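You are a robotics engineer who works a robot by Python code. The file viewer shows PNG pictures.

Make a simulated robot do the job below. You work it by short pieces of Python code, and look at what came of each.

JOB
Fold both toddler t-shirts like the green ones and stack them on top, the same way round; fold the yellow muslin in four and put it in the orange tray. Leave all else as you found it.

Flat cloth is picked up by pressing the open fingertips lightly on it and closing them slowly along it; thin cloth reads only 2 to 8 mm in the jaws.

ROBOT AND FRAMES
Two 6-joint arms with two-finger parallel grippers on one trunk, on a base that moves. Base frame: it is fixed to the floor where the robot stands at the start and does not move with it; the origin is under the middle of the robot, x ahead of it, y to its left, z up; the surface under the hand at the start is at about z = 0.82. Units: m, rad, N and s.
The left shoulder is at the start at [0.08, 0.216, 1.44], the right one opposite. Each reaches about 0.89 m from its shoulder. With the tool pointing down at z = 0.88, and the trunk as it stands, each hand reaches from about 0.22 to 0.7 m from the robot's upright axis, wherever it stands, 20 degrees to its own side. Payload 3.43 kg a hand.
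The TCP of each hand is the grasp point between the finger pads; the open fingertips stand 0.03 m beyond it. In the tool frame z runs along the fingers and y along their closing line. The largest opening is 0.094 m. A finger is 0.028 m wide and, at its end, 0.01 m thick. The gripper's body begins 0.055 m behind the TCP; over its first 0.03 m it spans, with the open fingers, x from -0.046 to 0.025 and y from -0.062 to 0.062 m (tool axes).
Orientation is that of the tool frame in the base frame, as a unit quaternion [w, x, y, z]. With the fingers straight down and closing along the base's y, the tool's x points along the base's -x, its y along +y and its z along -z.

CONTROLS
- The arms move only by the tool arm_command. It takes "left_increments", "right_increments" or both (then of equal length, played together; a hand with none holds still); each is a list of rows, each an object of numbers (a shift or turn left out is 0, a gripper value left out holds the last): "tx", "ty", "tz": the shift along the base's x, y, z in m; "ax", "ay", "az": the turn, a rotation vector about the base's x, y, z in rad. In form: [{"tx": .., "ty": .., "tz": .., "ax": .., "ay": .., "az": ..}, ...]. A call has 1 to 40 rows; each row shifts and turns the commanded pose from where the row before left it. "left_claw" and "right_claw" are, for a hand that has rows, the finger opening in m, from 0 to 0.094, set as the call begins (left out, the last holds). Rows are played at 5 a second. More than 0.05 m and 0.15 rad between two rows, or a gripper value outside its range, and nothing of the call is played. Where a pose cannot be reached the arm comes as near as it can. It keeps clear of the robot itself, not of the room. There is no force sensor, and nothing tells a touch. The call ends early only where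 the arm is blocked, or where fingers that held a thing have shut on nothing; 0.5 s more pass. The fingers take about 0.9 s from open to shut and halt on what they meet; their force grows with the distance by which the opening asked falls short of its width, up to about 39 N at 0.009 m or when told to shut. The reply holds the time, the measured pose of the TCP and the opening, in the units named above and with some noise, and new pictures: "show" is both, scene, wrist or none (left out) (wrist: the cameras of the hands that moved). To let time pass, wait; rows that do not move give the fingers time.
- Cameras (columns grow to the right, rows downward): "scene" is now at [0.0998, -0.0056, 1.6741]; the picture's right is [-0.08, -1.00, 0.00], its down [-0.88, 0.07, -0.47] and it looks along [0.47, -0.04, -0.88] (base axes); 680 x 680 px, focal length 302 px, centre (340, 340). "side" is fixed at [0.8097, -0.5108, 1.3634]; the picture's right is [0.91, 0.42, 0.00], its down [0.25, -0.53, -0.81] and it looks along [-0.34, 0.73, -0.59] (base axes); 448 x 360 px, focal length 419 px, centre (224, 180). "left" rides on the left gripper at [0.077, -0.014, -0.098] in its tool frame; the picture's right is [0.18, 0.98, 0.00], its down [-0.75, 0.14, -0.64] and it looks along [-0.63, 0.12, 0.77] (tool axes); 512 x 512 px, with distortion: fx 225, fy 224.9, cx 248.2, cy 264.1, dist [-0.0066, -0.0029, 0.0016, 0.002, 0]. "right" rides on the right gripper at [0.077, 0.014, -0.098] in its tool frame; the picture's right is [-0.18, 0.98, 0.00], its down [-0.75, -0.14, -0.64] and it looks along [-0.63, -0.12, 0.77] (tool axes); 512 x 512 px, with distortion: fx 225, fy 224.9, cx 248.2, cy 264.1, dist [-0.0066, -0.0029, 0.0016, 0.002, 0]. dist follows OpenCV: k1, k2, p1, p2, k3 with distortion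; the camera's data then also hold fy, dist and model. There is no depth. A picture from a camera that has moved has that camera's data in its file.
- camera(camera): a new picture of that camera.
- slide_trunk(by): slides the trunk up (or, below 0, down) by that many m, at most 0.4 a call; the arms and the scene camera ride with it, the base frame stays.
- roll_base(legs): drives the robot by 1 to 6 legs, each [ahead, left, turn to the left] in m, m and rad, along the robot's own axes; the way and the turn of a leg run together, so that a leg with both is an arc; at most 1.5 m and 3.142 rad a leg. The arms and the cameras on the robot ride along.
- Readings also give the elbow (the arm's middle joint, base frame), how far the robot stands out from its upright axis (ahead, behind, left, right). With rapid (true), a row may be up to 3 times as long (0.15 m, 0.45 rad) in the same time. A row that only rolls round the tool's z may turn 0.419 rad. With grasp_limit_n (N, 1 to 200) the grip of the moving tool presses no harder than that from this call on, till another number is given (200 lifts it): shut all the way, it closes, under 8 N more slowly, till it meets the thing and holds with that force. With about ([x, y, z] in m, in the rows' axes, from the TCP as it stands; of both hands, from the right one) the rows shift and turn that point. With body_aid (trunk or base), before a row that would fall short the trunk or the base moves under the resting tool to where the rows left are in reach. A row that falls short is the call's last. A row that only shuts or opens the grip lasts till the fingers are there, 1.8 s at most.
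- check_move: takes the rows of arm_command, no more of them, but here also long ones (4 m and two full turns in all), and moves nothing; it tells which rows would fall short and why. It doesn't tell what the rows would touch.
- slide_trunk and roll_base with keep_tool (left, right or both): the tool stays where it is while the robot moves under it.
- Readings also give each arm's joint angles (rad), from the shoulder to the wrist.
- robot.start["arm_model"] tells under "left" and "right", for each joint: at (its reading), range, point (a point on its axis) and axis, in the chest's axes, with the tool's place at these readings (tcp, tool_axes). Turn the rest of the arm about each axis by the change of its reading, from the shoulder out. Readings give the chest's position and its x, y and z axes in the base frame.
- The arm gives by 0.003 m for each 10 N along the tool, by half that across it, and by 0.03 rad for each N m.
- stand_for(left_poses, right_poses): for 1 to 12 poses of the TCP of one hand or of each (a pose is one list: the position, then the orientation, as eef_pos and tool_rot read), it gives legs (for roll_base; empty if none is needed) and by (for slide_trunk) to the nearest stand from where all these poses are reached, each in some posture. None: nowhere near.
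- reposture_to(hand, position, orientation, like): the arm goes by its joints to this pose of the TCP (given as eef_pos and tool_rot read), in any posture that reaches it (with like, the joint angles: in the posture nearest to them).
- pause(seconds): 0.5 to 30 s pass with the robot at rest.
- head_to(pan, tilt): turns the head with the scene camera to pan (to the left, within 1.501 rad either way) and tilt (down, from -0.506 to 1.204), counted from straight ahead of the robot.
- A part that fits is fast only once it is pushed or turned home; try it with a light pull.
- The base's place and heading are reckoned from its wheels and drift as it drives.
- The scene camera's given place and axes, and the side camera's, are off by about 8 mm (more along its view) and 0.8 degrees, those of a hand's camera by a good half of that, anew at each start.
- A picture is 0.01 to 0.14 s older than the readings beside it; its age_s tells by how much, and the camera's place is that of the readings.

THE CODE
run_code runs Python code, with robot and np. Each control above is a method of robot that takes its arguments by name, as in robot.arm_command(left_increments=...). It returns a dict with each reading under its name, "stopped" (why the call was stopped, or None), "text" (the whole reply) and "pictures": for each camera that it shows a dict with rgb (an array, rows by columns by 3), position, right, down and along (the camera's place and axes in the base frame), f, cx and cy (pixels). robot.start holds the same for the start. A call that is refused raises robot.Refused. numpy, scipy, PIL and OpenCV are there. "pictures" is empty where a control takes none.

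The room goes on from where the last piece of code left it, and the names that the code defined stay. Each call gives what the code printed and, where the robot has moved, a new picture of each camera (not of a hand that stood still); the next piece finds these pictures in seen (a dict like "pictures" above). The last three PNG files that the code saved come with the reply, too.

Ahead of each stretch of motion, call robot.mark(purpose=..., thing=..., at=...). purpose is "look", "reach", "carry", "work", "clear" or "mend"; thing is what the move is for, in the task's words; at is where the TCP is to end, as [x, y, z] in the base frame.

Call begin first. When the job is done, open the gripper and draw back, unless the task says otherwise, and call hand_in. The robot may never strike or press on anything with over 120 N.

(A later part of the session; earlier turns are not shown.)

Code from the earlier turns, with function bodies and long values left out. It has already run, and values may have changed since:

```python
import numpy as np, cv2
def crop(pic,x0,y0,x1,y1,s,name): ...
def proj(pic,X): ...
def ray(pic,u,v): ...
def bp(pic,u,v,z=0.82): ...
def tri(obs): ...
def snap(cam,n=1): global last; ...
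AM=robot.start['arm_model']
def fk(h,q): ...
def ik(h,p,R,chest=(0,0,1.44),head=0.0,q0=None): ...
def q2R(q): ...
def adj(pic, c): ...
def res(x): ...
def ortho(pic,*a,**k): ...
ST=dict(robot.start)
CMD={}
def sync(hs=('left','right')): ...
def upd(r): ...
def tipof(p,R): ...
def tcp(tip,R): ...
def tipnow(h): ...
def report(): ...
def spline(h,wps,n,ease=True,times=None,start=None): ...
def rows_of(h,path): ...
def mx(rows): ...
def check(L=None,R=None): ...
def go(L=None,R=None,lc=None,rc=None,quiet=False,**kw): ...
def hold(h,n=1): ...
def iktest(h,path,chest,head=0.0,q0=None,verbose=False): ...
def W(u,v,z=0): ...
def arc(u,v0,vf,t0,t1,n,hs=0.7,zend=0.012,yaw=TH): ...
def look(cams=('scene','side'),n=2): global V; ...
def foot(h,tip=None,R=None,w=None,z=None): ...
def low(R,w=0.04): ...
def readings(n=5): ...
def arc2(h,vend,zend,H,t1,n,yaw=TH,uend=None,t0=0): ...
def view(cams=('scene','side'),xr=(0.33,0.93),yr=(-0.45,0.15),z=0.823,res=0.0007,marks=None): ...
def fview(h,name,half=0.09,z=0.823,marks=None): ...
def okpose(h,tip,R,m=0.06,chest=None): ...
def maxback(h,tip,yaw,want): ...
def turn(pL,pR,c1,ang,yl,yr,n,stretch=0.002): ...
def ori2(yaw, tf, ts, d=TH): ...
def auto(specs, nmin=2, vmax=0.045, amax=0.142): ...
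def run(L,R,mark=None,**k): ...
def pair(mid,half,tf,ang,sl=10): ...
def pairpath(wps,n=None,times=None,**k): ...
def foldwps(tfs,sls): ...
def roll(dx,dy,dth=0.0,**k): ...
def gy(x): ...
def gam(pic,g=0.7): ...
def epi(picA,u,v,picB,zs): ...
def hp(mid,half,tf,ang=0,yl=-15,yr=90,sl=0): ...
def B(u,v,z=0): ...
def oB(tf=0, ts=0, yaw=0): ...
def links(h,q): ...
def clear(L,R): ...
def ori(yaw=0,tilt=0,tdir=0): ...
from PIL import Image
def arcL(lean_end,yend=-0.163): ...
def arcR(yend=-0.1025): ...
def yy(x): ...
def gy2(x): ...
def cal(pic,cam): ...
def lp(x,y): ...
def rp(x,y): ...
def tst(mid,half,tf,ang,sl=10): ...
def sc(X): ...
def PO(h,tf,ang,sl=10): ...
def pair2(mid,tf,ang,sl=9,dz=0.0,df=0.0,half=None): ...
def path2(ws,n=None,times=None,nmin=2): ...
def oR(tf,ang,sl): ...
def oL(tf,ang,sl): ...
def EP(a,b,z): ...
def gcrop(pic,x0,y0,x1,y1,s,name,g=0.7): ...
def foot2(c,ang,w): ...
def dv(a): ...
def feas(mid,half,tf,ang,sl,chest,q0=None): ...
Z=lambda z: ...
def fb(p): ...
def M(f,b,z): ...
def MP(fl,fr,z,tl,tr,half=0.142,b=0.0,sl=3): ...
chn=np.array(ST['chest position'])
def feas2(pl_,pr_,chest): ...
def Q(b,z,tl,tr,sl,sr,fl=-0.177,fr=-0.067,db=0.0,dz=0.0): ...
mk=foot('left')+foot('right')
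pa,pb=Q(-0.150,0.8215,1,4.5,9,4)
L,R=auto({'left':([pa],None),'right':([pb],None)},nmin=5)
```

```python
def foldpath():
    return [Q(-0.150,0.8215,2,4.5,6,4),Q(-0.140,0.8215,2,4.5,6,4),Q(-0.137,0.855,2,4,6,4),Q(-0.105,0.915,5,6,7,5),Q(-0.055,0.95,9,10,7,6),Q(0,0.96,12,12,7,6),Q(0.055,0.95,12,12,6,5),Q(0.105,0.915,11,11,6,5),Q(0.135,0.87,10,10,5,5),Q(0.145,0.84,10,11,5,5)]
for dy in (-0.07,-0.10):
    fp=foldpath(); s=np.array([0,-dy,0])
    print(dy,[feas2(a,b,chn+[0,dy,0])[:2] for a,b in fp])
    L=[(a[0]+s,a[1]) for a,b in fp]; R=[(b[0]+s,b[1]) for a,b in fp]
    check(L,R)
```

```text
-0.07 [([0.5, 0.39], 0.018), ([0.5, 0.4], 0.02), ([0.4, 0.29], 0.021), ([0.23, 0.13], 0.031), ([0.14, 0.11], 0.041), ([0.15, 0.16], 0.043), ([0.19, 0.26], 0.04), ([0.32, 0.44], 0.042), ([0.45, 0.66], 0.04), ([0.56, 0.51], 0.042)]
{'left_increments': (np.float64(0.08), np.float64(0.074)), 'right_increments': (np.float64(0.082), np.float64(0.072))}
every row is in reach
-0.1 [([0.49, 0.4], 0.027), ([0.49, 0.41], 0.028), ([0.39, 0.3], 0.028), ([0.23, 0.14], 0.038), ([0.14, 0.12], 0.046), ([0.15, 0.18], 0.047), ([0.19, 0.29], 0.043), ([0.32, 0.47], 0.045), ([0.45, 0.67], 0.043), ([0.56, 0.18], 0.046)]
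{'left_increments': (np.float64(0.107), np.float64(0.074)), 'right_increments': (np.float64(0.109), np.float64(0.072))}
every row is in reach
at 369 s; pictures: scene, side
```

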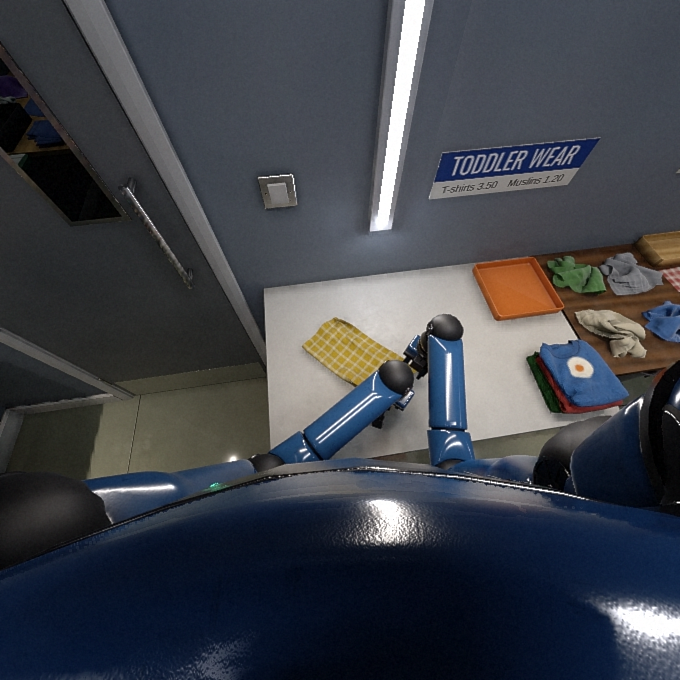

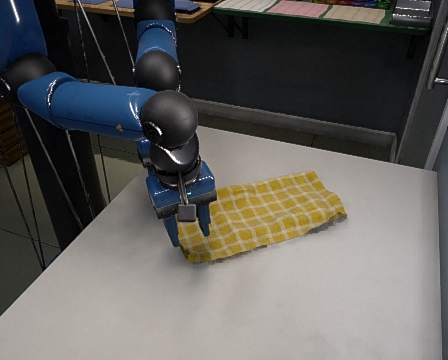

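```python
robot.mark(purpose='reach',thing='yellow muslin',at=[float(x) for x in CMD['left'][0]])
roll(0.0,-0.075,keep_tool='both')
look(('scene','side','left','right'),3)
mk=foot('left')+foot('right')
ortho(V['right'],'a.png',xr=(0.46,0.62),yr=(-0.12,0.04),z=0.824,res=0.0002,grid=0.02,marks=mk)
ortho(V['left'],'b.png',xr=(0.39,0.55),yr=(-0.05,0.11),z=0.824,res=0.0002,grid=0.02,marks=mk)
ortho(V['scene'],'c.png',xr=(0.38,0.82),yr=(-0.10,0.34),z=0.826,res=0.0005,grid=0.05)
```

```text
left tip [0.4629 0.023  0.8613] err mm [0. 0. 0.] rot err 0.0 w 0.0422 q [-0.88, 0.033, 0.0, 1.7, -0.002, -1.574, 0.12]
right tip [ 0.5425 -0.052   0.8628] err mm [0. 0. 0.] rot err 0.0 w 0.0426 q [-0.051, -0.058, 0.0, 1.808, 0.112, -1.735, -2.321]
t 371.1 stopped None chest [0.1235, 0.1174, 1.4395] base [0.1273, 0.12, 0.009]
at 371 s; pictures: scene, side, a.png, b.png, c.png
```

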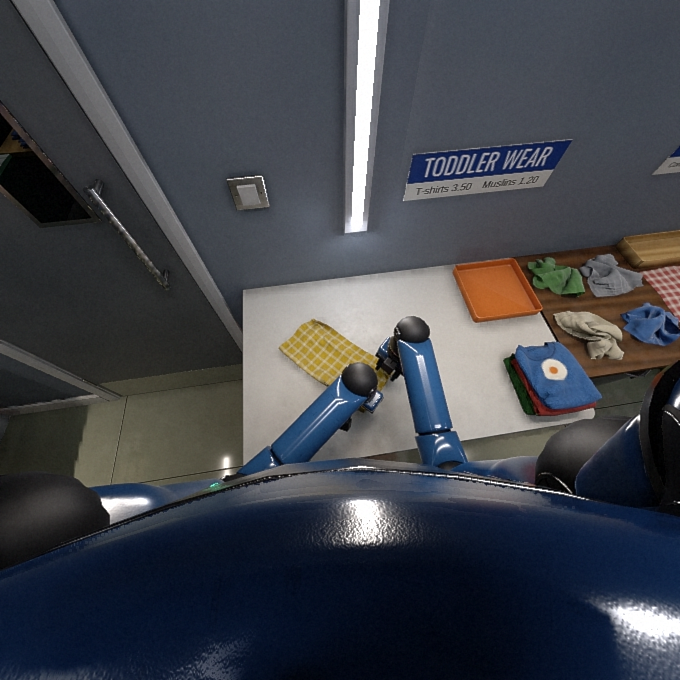

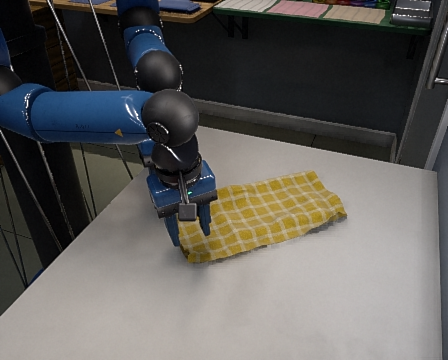

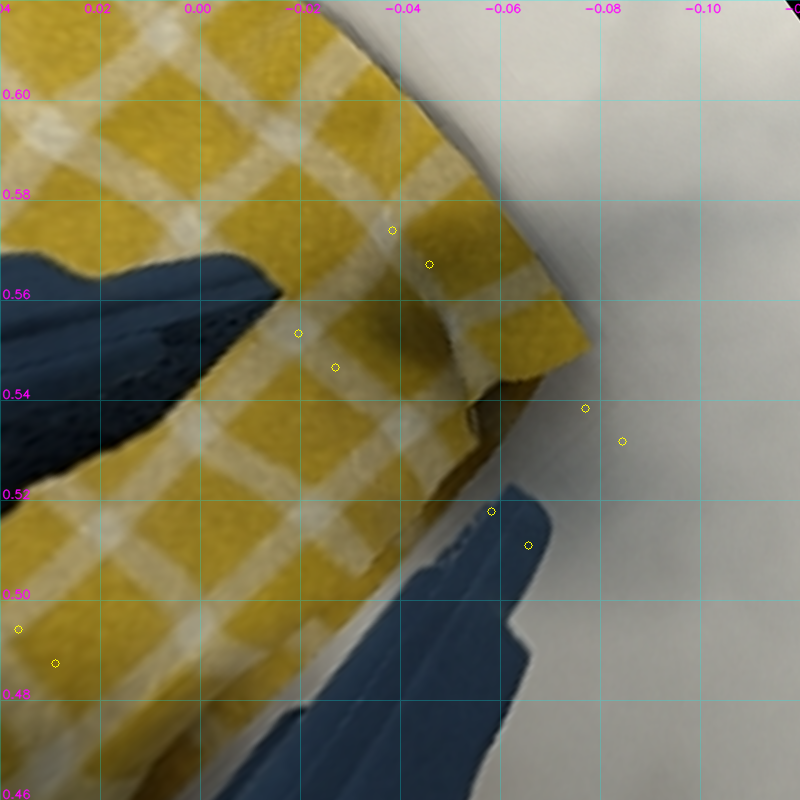

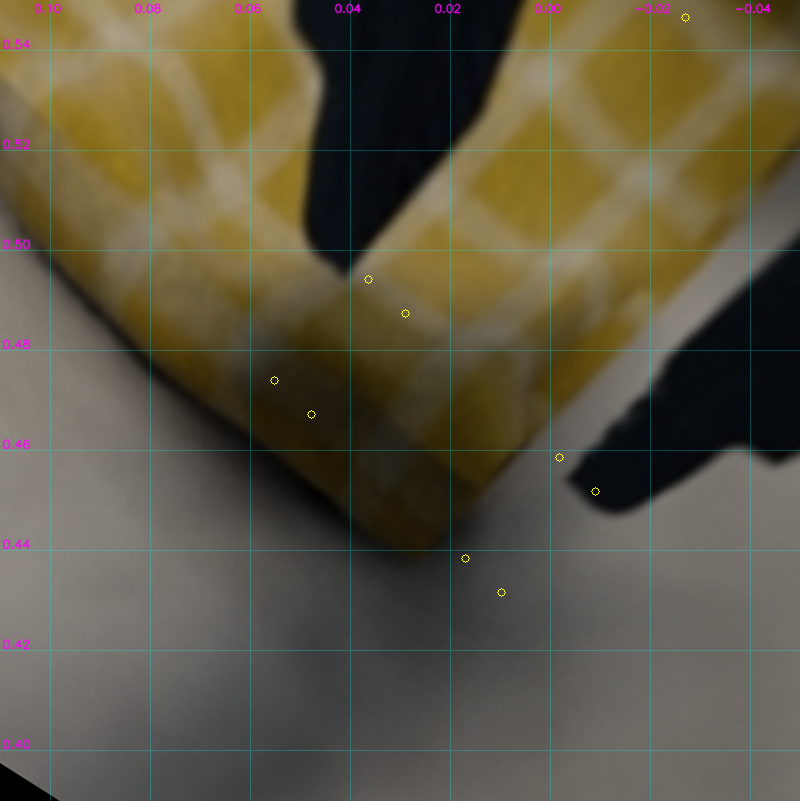

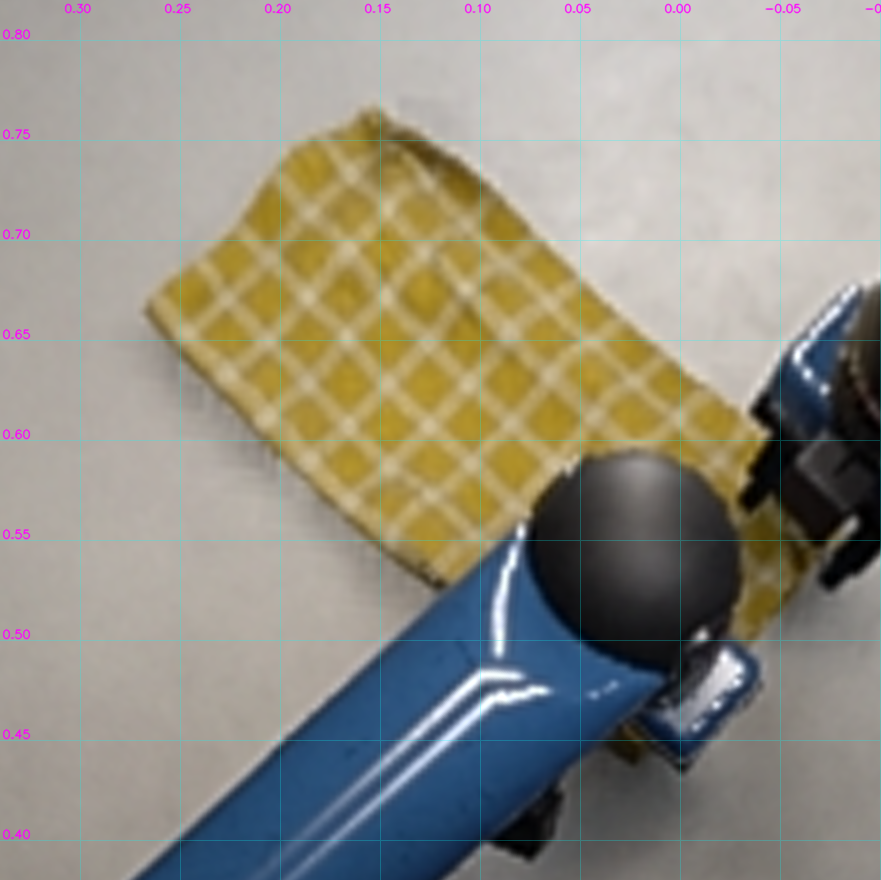

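```python
pa,pb=Q(-0.1505,0.8215,3,4.5,5,3.5)
L,R=auto({'left':([pa],None),'right':([pb],None)},nmin=5)
print(clear(L,R))
run(L,R,('reach','yellow muslin'))
look(('left','right'),3)
Image.fromarray(np.hstack([V['left']['rgb'][130:320,130:370],V['right']['rgb'][130:320,130:370]])).resize((1680,665),Image.BICUBIC).save('a.png')
```

```text
[0.035 0.029 0.023 0.017 0.013]
{'left_increments': (np.float64(0.01), np.float64(0.025)), 'right_increments': (np.float64(0.01), np.float64(0.003))}
every row is in reach
left tip [0.4623 0.0217 0.8226] err mm [-0.6 -0.9  1.1] rot err 0.004 w 0.0422 q [-0.918, 0.086, 0.0, 1.52, -0.063, -1.525, 0.154]
right tip [ 0.543  -0.0535  0.823 ] err mm [-0.4 -1.2  1.4] rot err 0.003 w 0.0426 q [-0.056, -0.054, 0.0, 1.681, 0.099, -1.611, -2.321]
t 372.3 stopped None chest [0.1228, 0.1163, 1.4397] base [0.1272, 0.1197, 0.009]
at 372 s; pictures: scene, right, left, side, a.png
```

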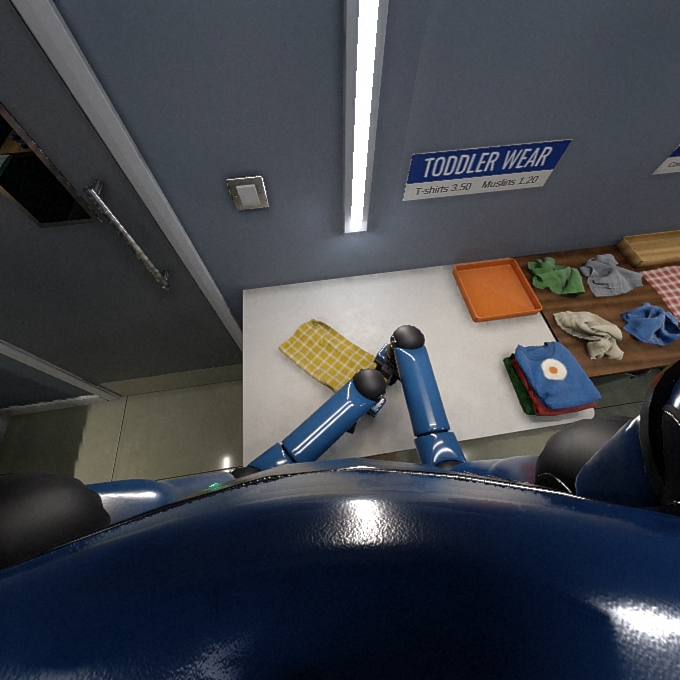

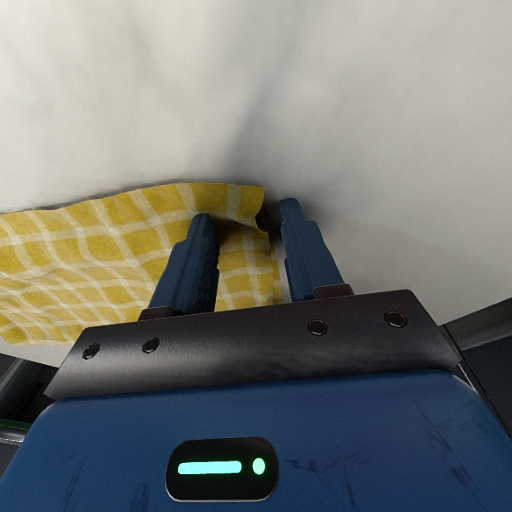

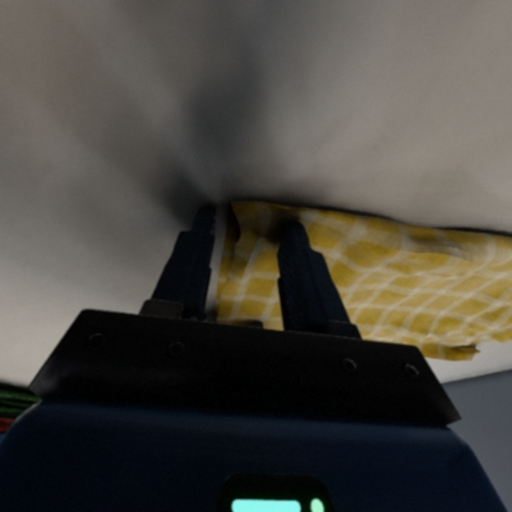

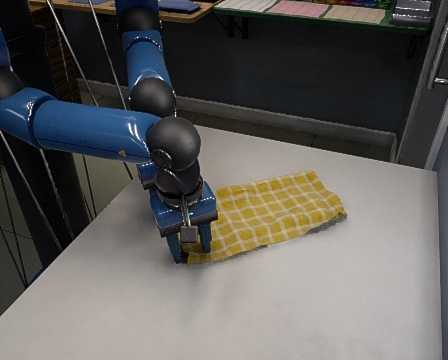

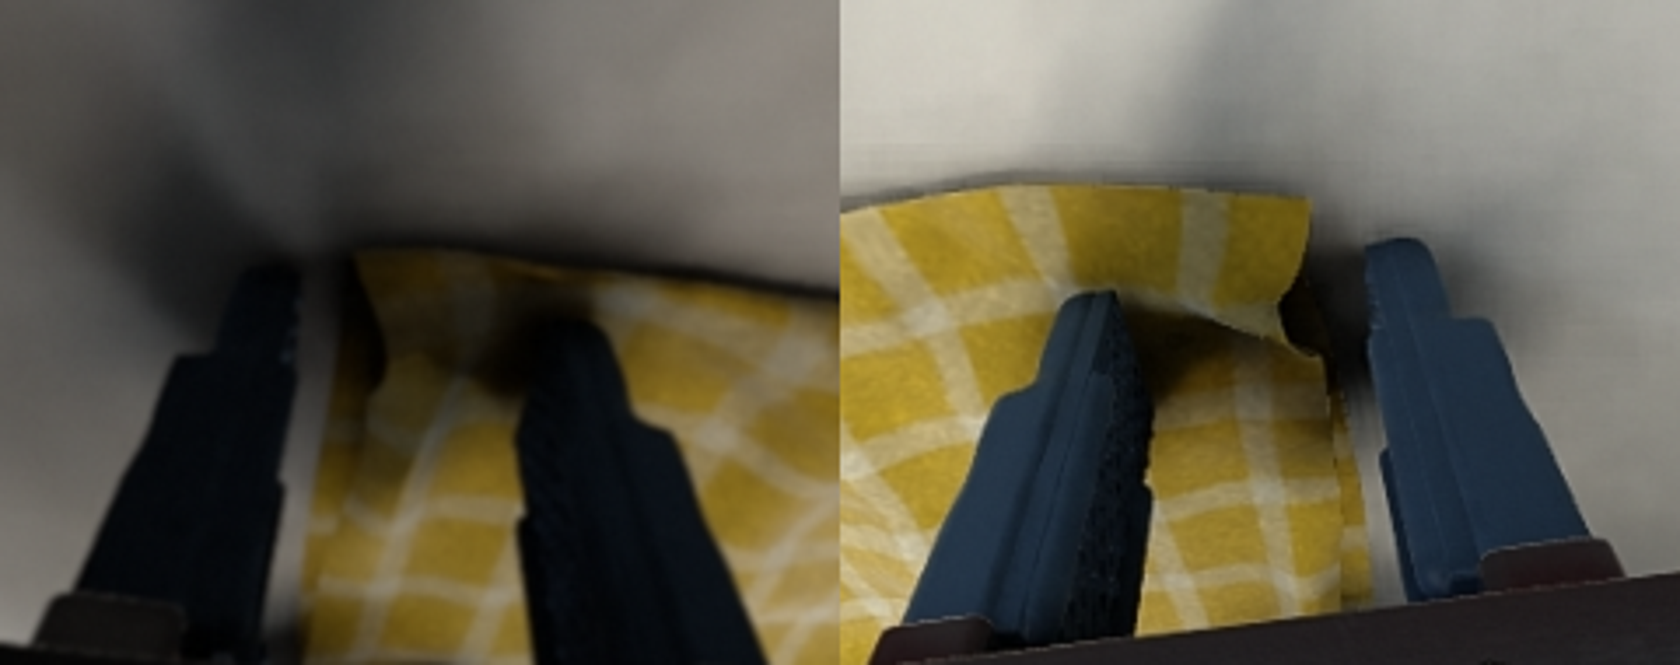

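```python
pa,pb=Q(-0.141,0.8205,3,4.5,5,3.5)
L=spline('left',[pa],6); R=spline('right',[pb],6)
run(L,R,('reach','yellow muslin'),lc=0.0,rc=0.0)
look(('left','right','side'),3)
Image.fromarray(np.hstack([V['left']['rgb'][130:320,130:370],V['right']['rgb'][130:320,130:370]])).resize((1680,665),Image.BICUBIC).save('a.png')
gcrop(V['side'],130,140,370,300,4,'b.png',0.9)
```

```text
{'left_increments': (np.float64(0.002), np.float64(0.0)), 'right_increments': (np.float64(0.002), np.float64(0.0))}
every row is in reach
left tip [0.4694 0.0283 0.8222] err mm [-0.1 -1.2  1.7] rot err 0.004 w 0.0084 q [-0.894, 0.084, 0.0, 1.524, -0.065, -1.522, 0.131]
right tip [ 0.5498 -0.0461  0.8217] err mm [-0.1 -0.7  1.2] rot err 0.003 w 0.0027 q [-0.077, -0.035, 0.0, 1.656, 0.098, -1.604, -2.306]
t 374.0 stopped None chest [0.1227, 0.116, 1.4395] base [0.1273, 0.1198, 0.009]
at 374 s; pictures: scene, right, left, side, a.png, b.png
```

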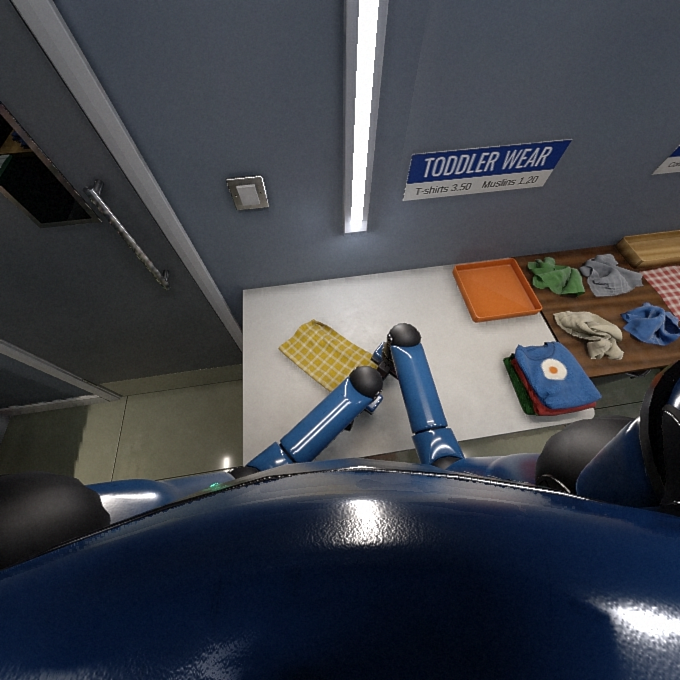

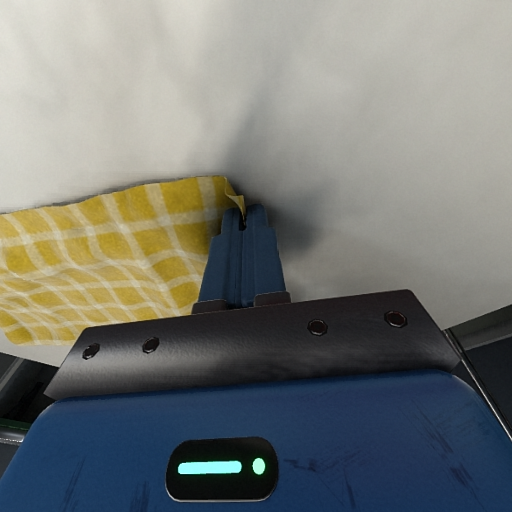

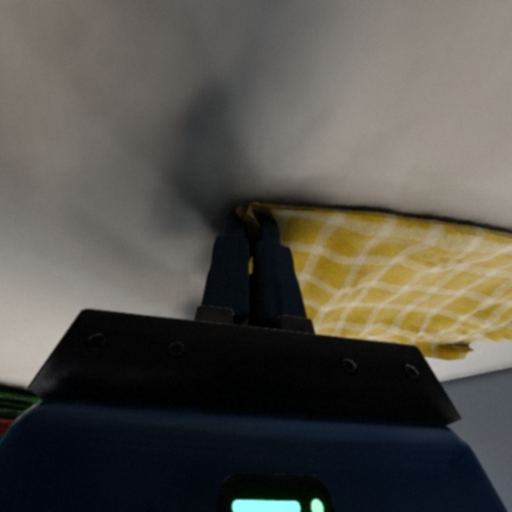

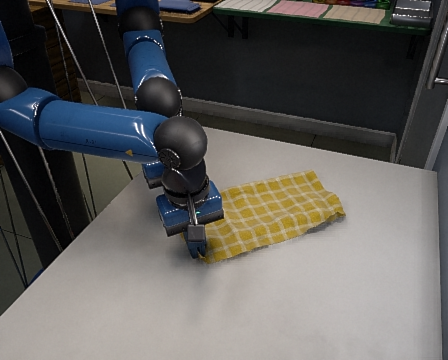

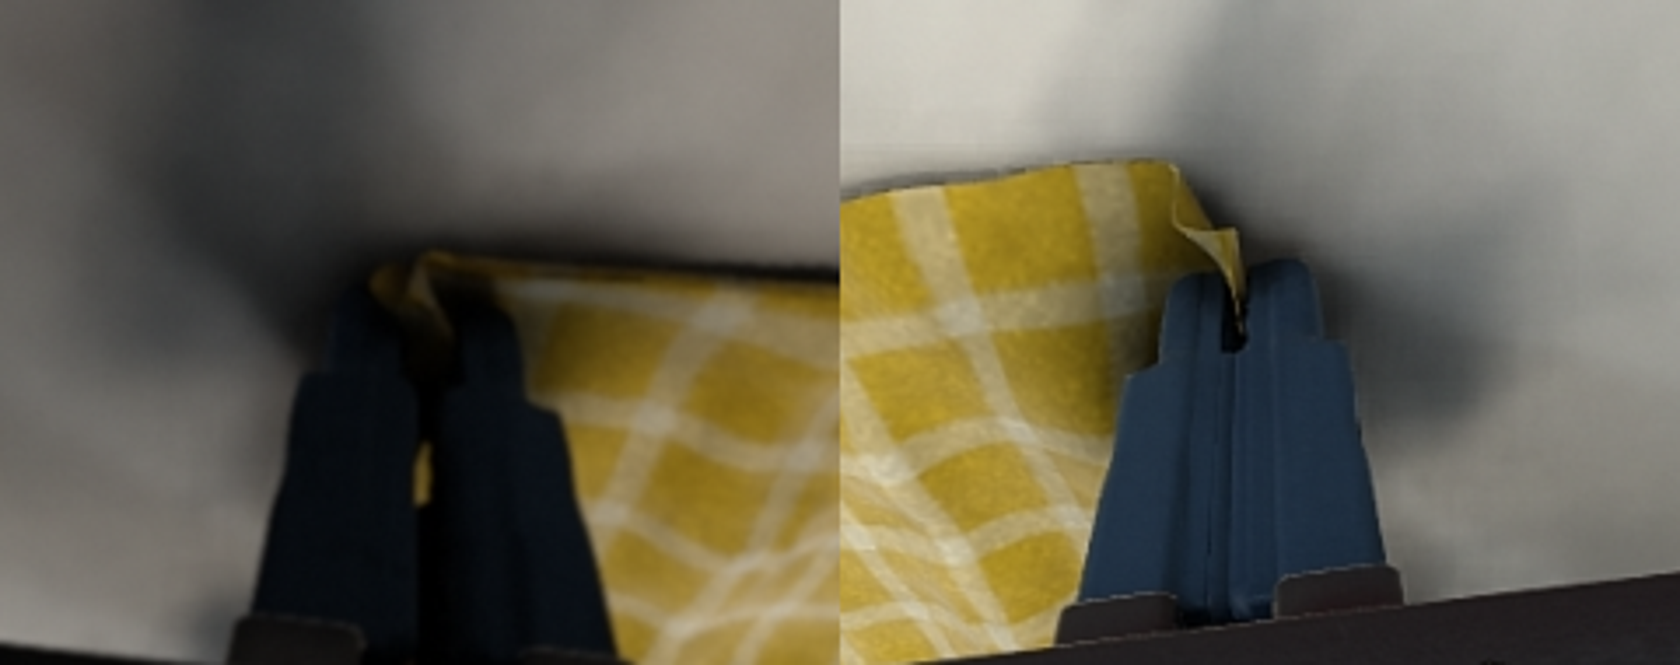

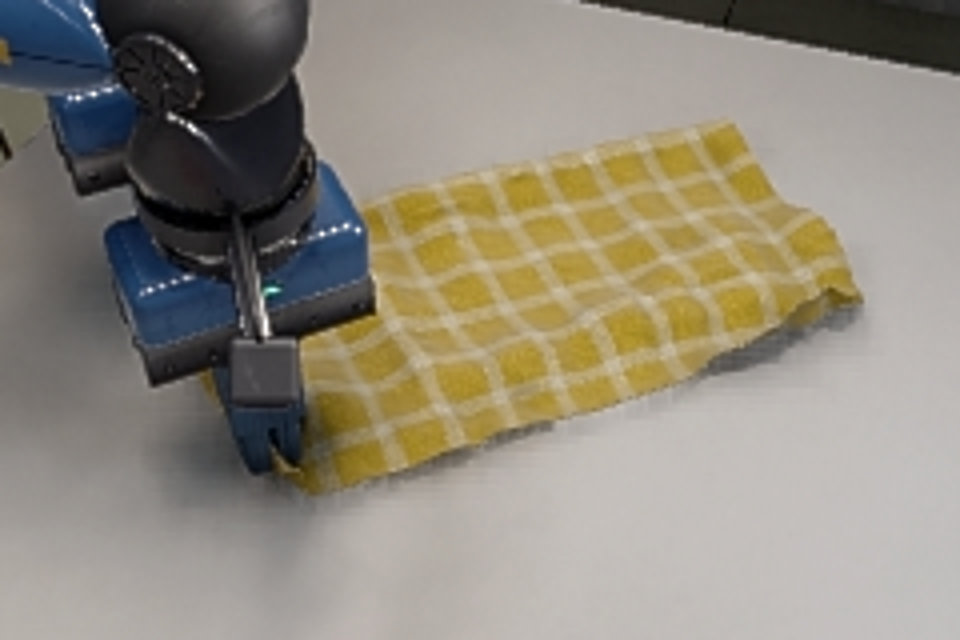

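```python
pa,pb=Q(-0.138,0.853,3,4.5,6,4)
L=spline('left',[pa],4); R=spline('right',[pb],4)
run(L,R,('work','yellow muslin'))
look(('left','right','side','scene'),4)
Image.fromarray(np.hstack([V['left']['rgb'][130:320,130:370],V['right']['rgb'][130:320,130:370]])).resize((1680,665),Image.BICUBIC).save('a.png')
gcrop(V['side'],150,200,270,285,8,'b.png',0.8)
```

```text
{'left_increments': (np.float64(0.01), np.float64(0.005)), 'right_increments': (np.float64(0.01), np.float64(0.003))}
every row is in reach
left tip [0.4707 0.0306 0.8533] err mm [-0.7 -1.1  0.3] rot err 0.004 w 0.0076 q [-0.888, 0.068, 0.0, 1.639, -0.063, -1.609, 0.117]
right tip [ 0.5519 -0.0444  0.8535] err mm [ 0.1 -1.1  0.5] rot err 0.003 w 0.0019 q [-0.079, -0.024, 0.0, 1.747, 0.103, -1.709, -2.293]
t 375.3 stopped None chest [0.1235, 0.116, 1.4395] base [0.1272, 0.1197, 0.009]
at 375 s; pictures: scene, right, left, side, a.png, b.png
```

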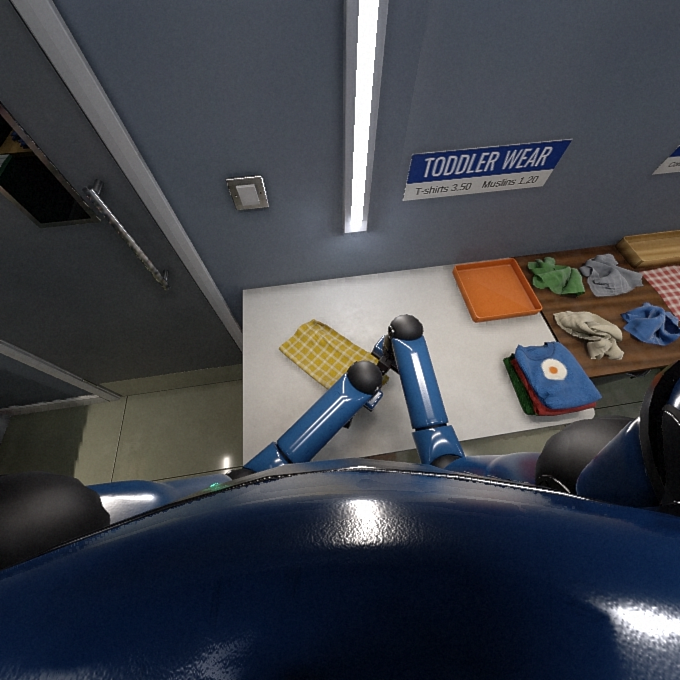

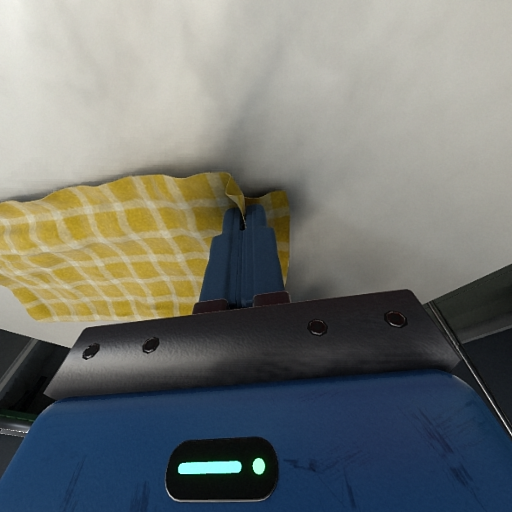

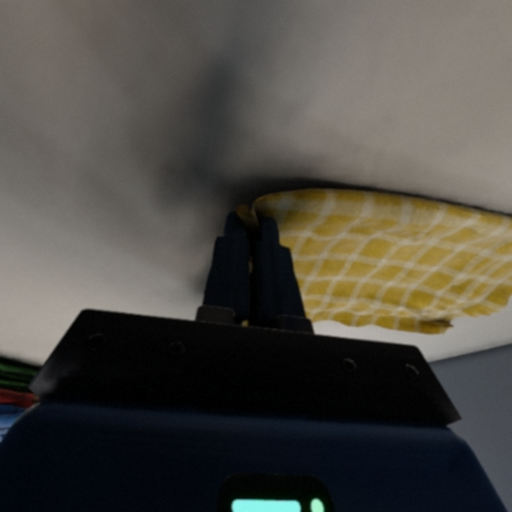

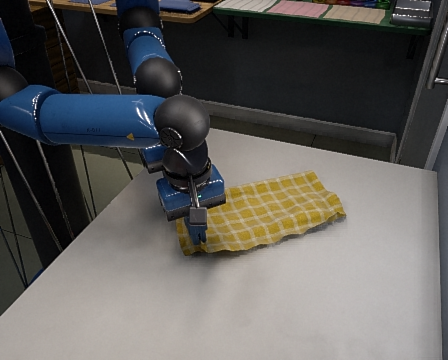

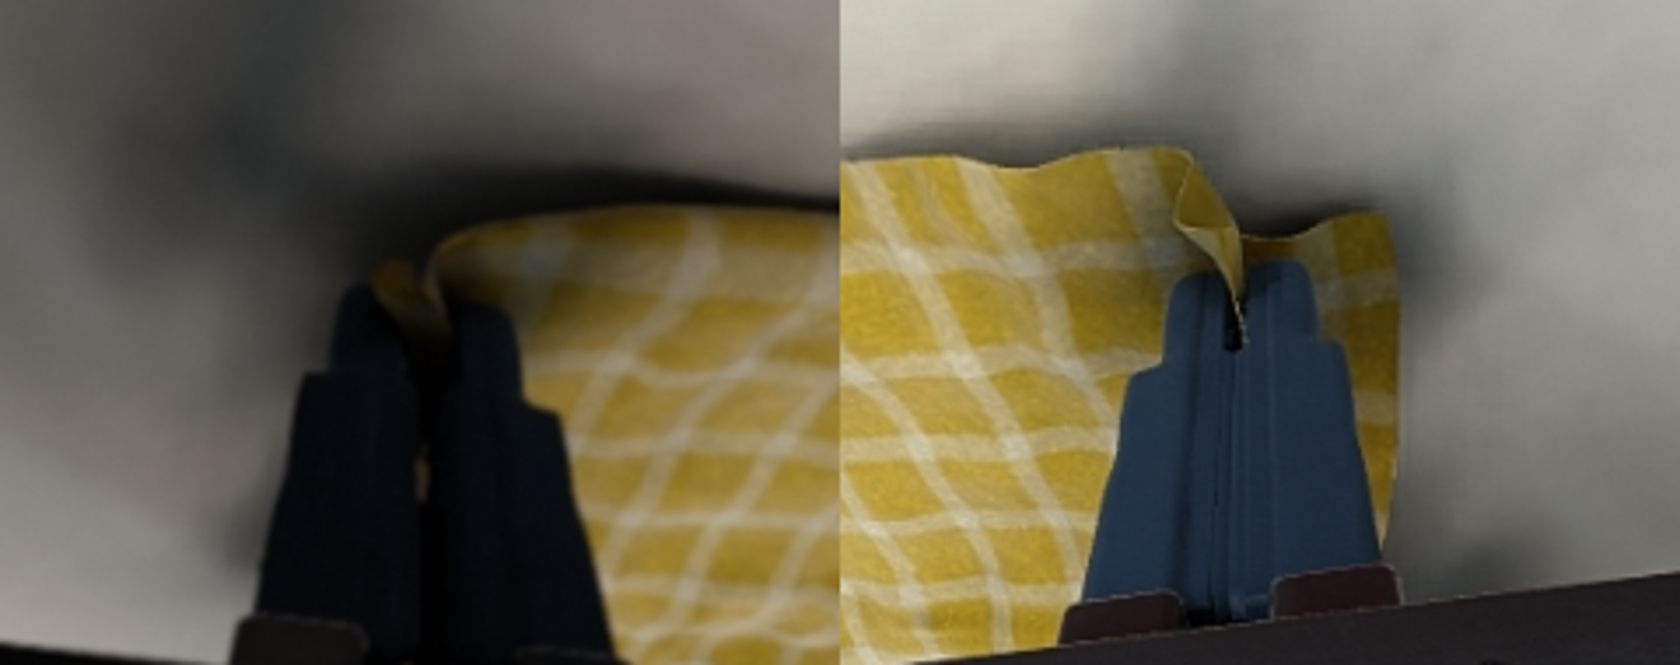

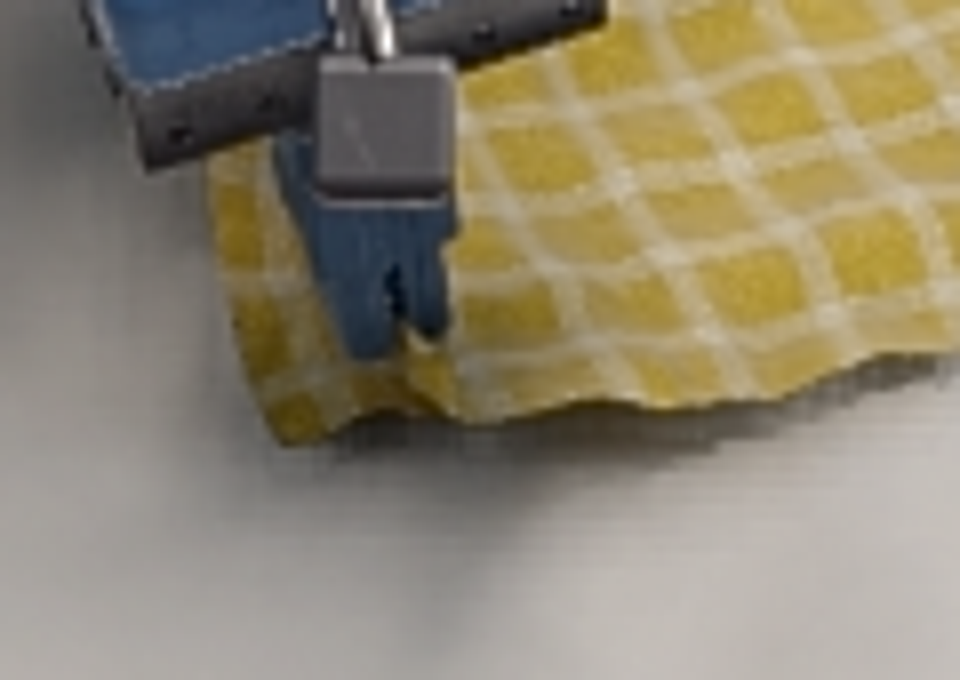

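```python
r=tri([(V['right'],130+(1388-840)/3.5,130+213/3.5),(V['side'],150+285/8,200+445/8)]); print('bottom corner',fb(r[0]),r[1])
for u,v in [(1388,213),(1400,300),(1398,450),(1385,540),(1300,235),(1250,238)]:
    print(fb(bp(V['right'],130+(u-840)/3.5,130+v/3.5,0.823)))
for u,v in [(285,445),(235,330),(210,180)]:
    print('s',fb(bp(V['side'],150+u/8,200+v/8,0.823)))
print('tips',fb(tipnow('left')),fb(tipnow('right')))
ortho(V['scene'],'c.png',xr=(0.38,0.82),yr=(-0.10,0.34),z=0.826,res=0.0005,grid=0.05)
ortho(V['right'],'a.png',xr=(0.46,0.62),yr=(-0.12,0.04),z=0.823,res=0.0002,grid=0.02,marks=foot2(M(-0.069,-0.139,0),47,0.034))
chn=np.array(ST['chest position'])
for a in [(0,1.5,10,1),(0,1.5,9,1),(2,1.5,9,1.5)]: print(a,feas2(*Q(-0.139,0.82,*a,dz=0.012),chn))
```

```text
bottom corner [-0.06  -0.163  0.825] [0.0012477032590659668, 0.001247703259065951]
[-0.062 -0.164  0.823]
[-0.083 -0.166  0.823]
[-0.128 -0.163  0.823]
[-0.163 -0.157  0.823]
[-0.064 -0.146  0.823]
[-0.063 -0.136  0.823]
s [-0.061 -0.162  0.823]
s [-0.099 -0.162  0.823]
s [-0.149 -0.152  0.823]
tips [-0.177 -0.138  0.853] [-0.067 -0.138  0.853]
(0, 1.5, 10, 1) ([0.54, 0.4], 0.028, (3, 2))
(0, 1.5, 9, 1) ([0.52, 0.4], 0.025, (3, 2))
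(2, 1.5, 9, 1.5) ([0.52, 0.39], 0.021, (3, 2))
at 375 s; pictures: c.png, a.png
```

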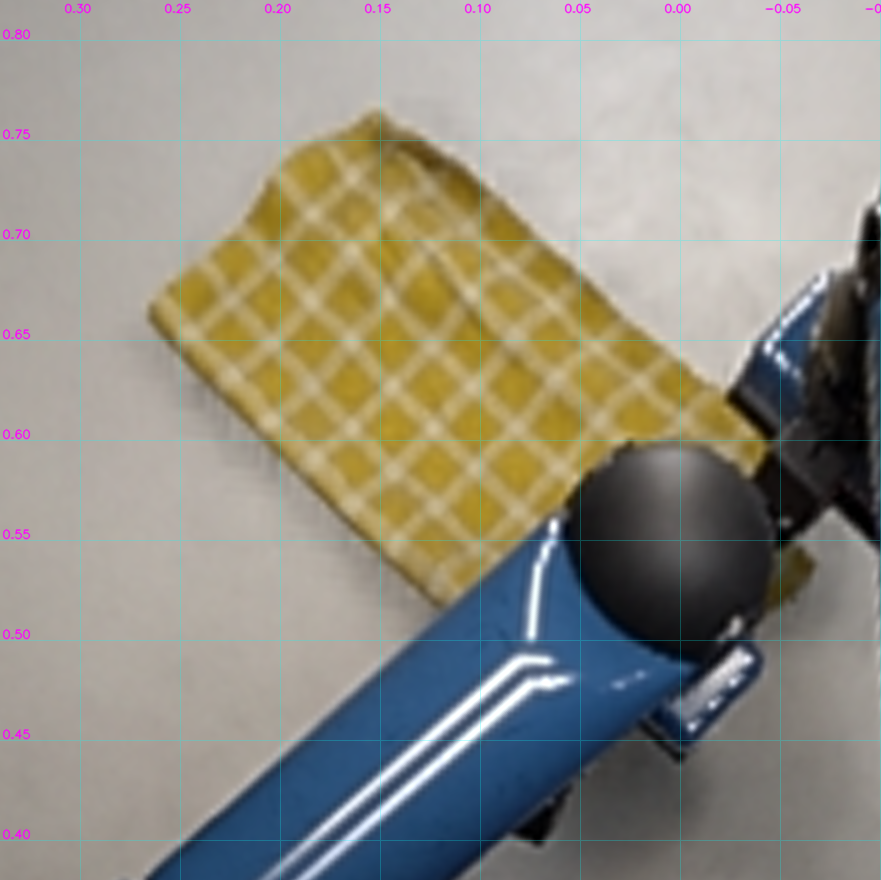

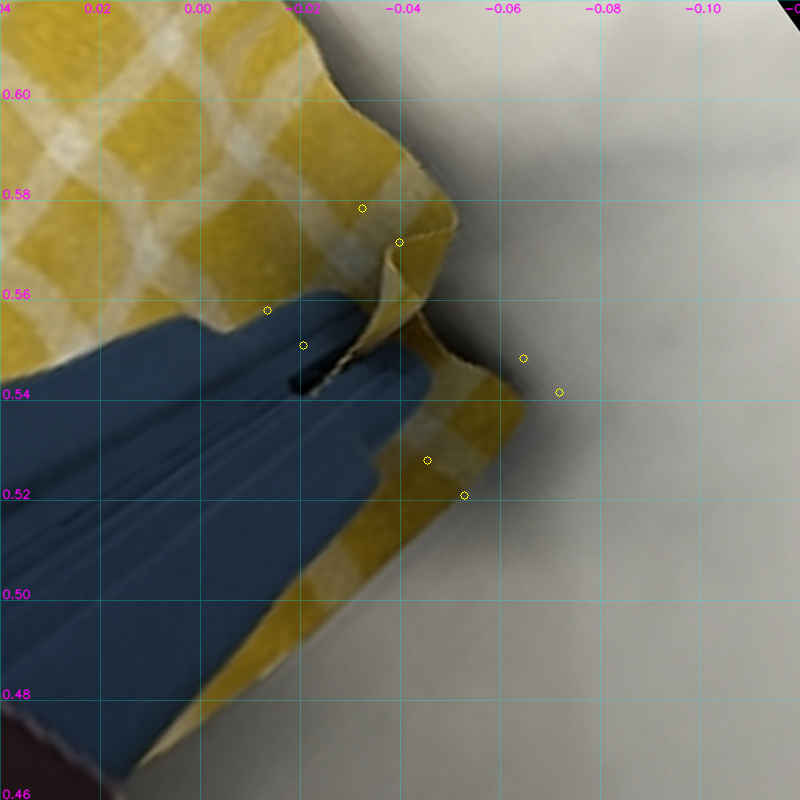

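```python
pa,pb=Q(-0.138,0.829,1,1.3,9,1,fr=-0.070,dz=0.002)
L=spline('left',[pa],4); R=spline('right',[pb],4)
print(clear(L,R))
run(L,R,('mend','yellow muslin','right'))
pb2=Q(-0.1385,0.8285,1,1.3,9,1,fr=-0.072)[1]
run(None,spline('right',[pb2],3),('mend','yellow muslin','right'),rc=0.032)
look(('right','side'),4)
gcrop(V['right'],130,130,370,320,4,'a.png',0.8)
ortho(V['right'],'b.png',xr=(0.46,0.62),yr=(-0.12,0.04),z=0.823,res=0.0002,grid=0.02,marks=foot('right'))
```

```text
[0.02 0.02 0.02 0.02]
{'left_increments': (np.float64(0.007), np.float64(0.019)), 'right_increments': (np.float64(0.007), np.float64(0.023))}
every row is in reach
left tip [0.4709 0.0306 0.831 ] err mm [-0.5 -1.3 -0. ] rot err 0.005 w 0.0076 q [-0.874, 0.035, 0.0, 1.604, -0.04, -1.485, 0.113]
right tip [ 0.5499 -0.0423  0.8287] err mm [ 0.2 -1.2 -0.3] rot err 0.003 w 0.0019 q [-0.133, -0.024, 0.0, 1.672, 0.03, -1.641, -2.246]
t 376.6 stopped None chest [0.1234, 0.1161, 1.4395] base [0.1272, 0.1198, 0.009]
{'right_increments': (np.float64(0.001), np.float64(0.0))}
every row is in reach
left tip [0.4708 0.0306 0.831 ] err mm [-0.6 -1.3 -0. ] rot err 0.005 w 0.0076 q [-0.874, 0.035, 0.0, 1.604, -0.04, -1.487, 0.113]
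right tip [ 0.5482 -0.0412  0.828 ] err mm [ 0.3 -1.1 -0.5] rot err 0.003 w 0.0319 q [-0.138, -0.028, 0.0, 1.674, 0.03, -1.639, -2.243]
t 377.8 stopped None chest [0.1235, 0.116, 1.4395] base [0.1272, 0.1198, 0.009]
at 378 s; pictures: scene, right, left, side, a.png, b.png
```

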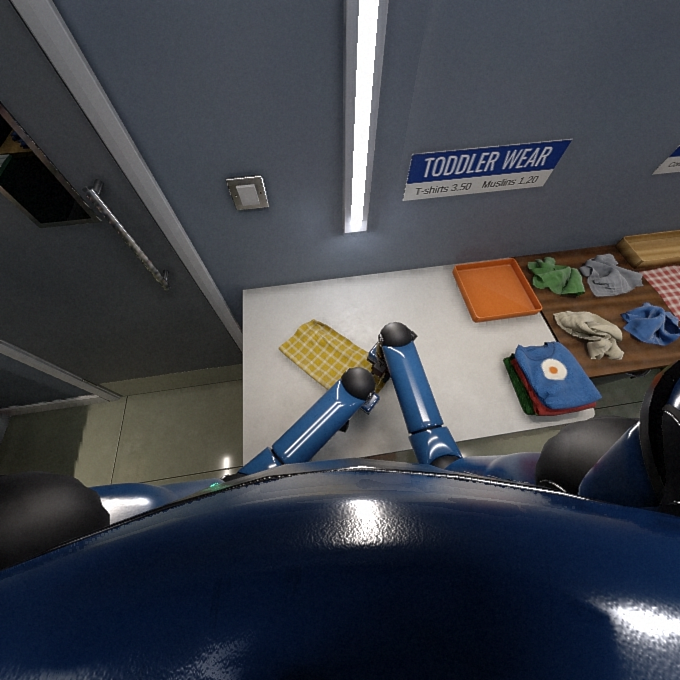

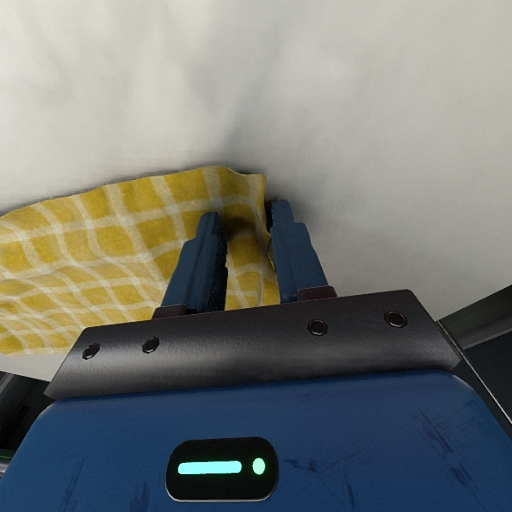

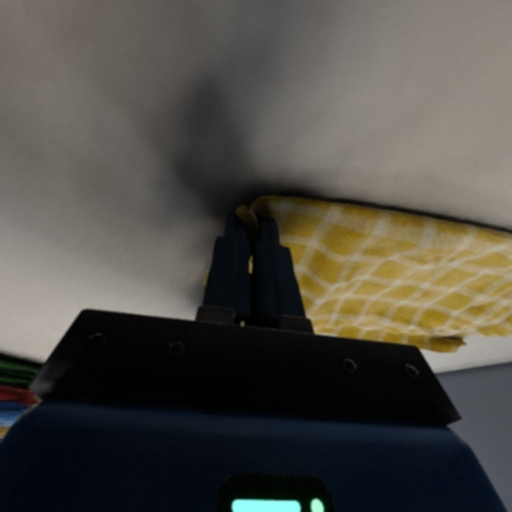

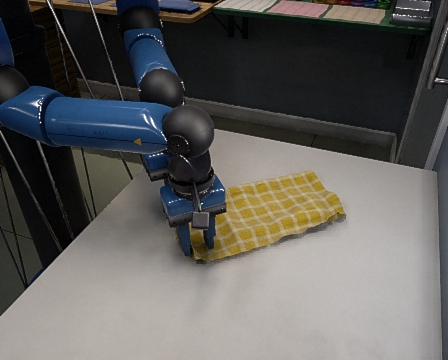

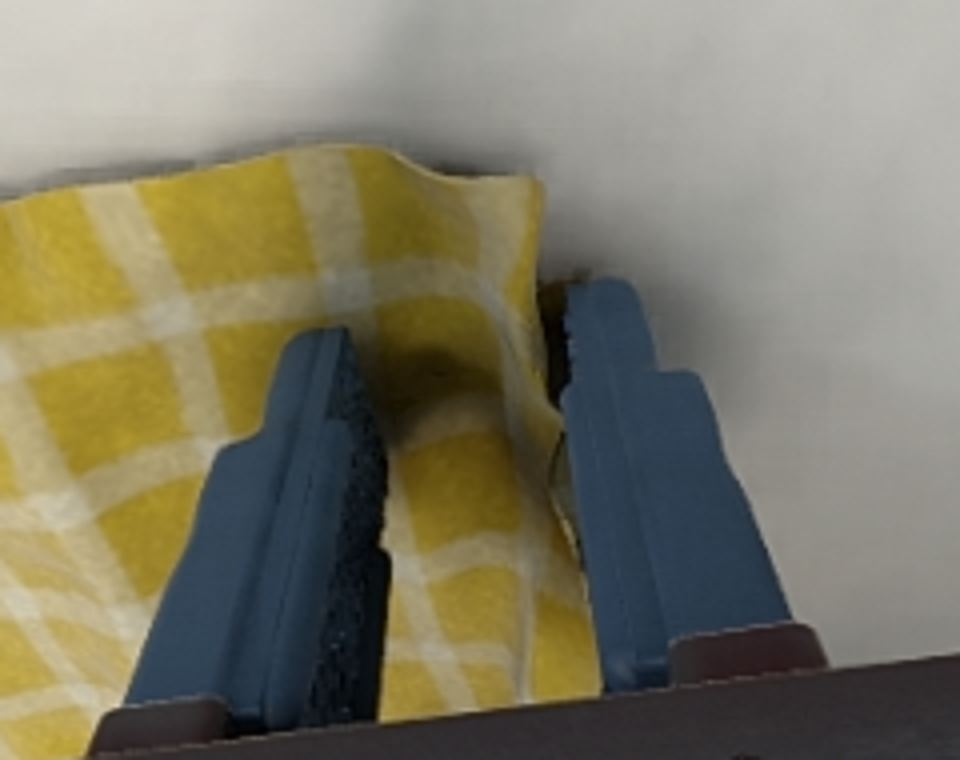

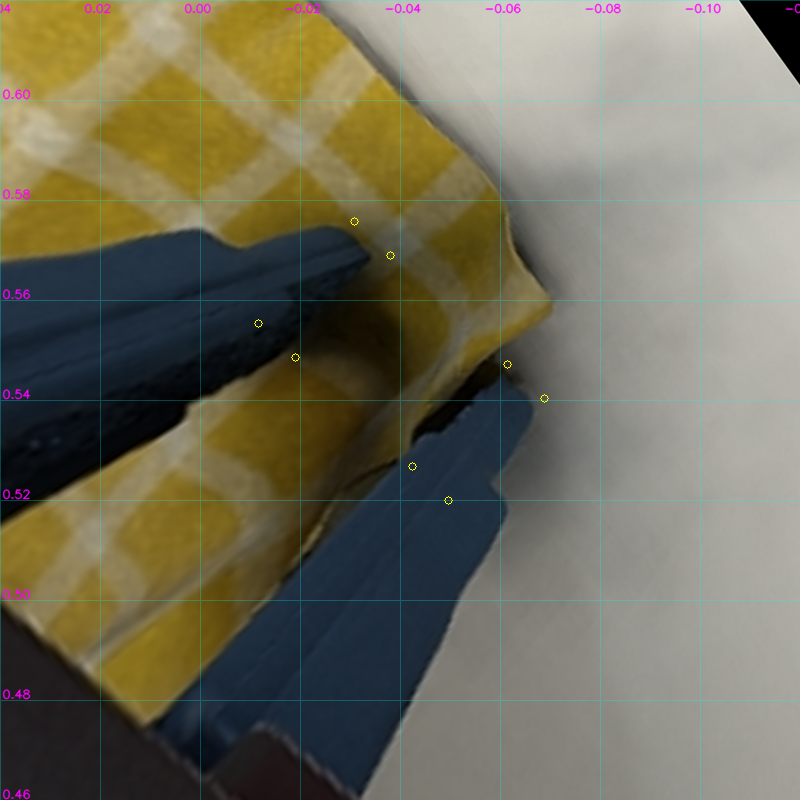

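```python
look(('right','side','scene'),6)
gcrop(V['side'],160,215,240,275,12,'b.png',0.7); gcrop(V['right'],245,170,305,260,11,'a.png',0.5)
print(fb(bp(V['right'],130+588/4,130+272/4,0.823)))
for b_ in (-0.150,-0.155,-0.160,-0.165):
    print(b_,[np.round((proj(V['side'],M(f_,b_,0.823))[0]-[160,215])*12) for f_ in (-0.056,-0.09,-0.12)],np.round((proj(V['right'],M(-0.056,b_,0.823))[0]-[245,170])*11))
```

```text
[-0.059 -0.159  0.823]
-0.15 [array([398., 488.]), array([324., 332.]), array([263., 203.])] [189. 292.]
-0.155 [array([365., 498.]), array([292., 341.]), array([232., 211.])] [280. 277.]
-0.16 [array([332., 507.]), array([260., 350.]), array([201., 220.])] [371. 261.]
-0.165 [array([298., 517.]), array([228., 359.]), array([169., 228.])] [464. 246.]
at 378 s; pictures: b.png, a.png
```

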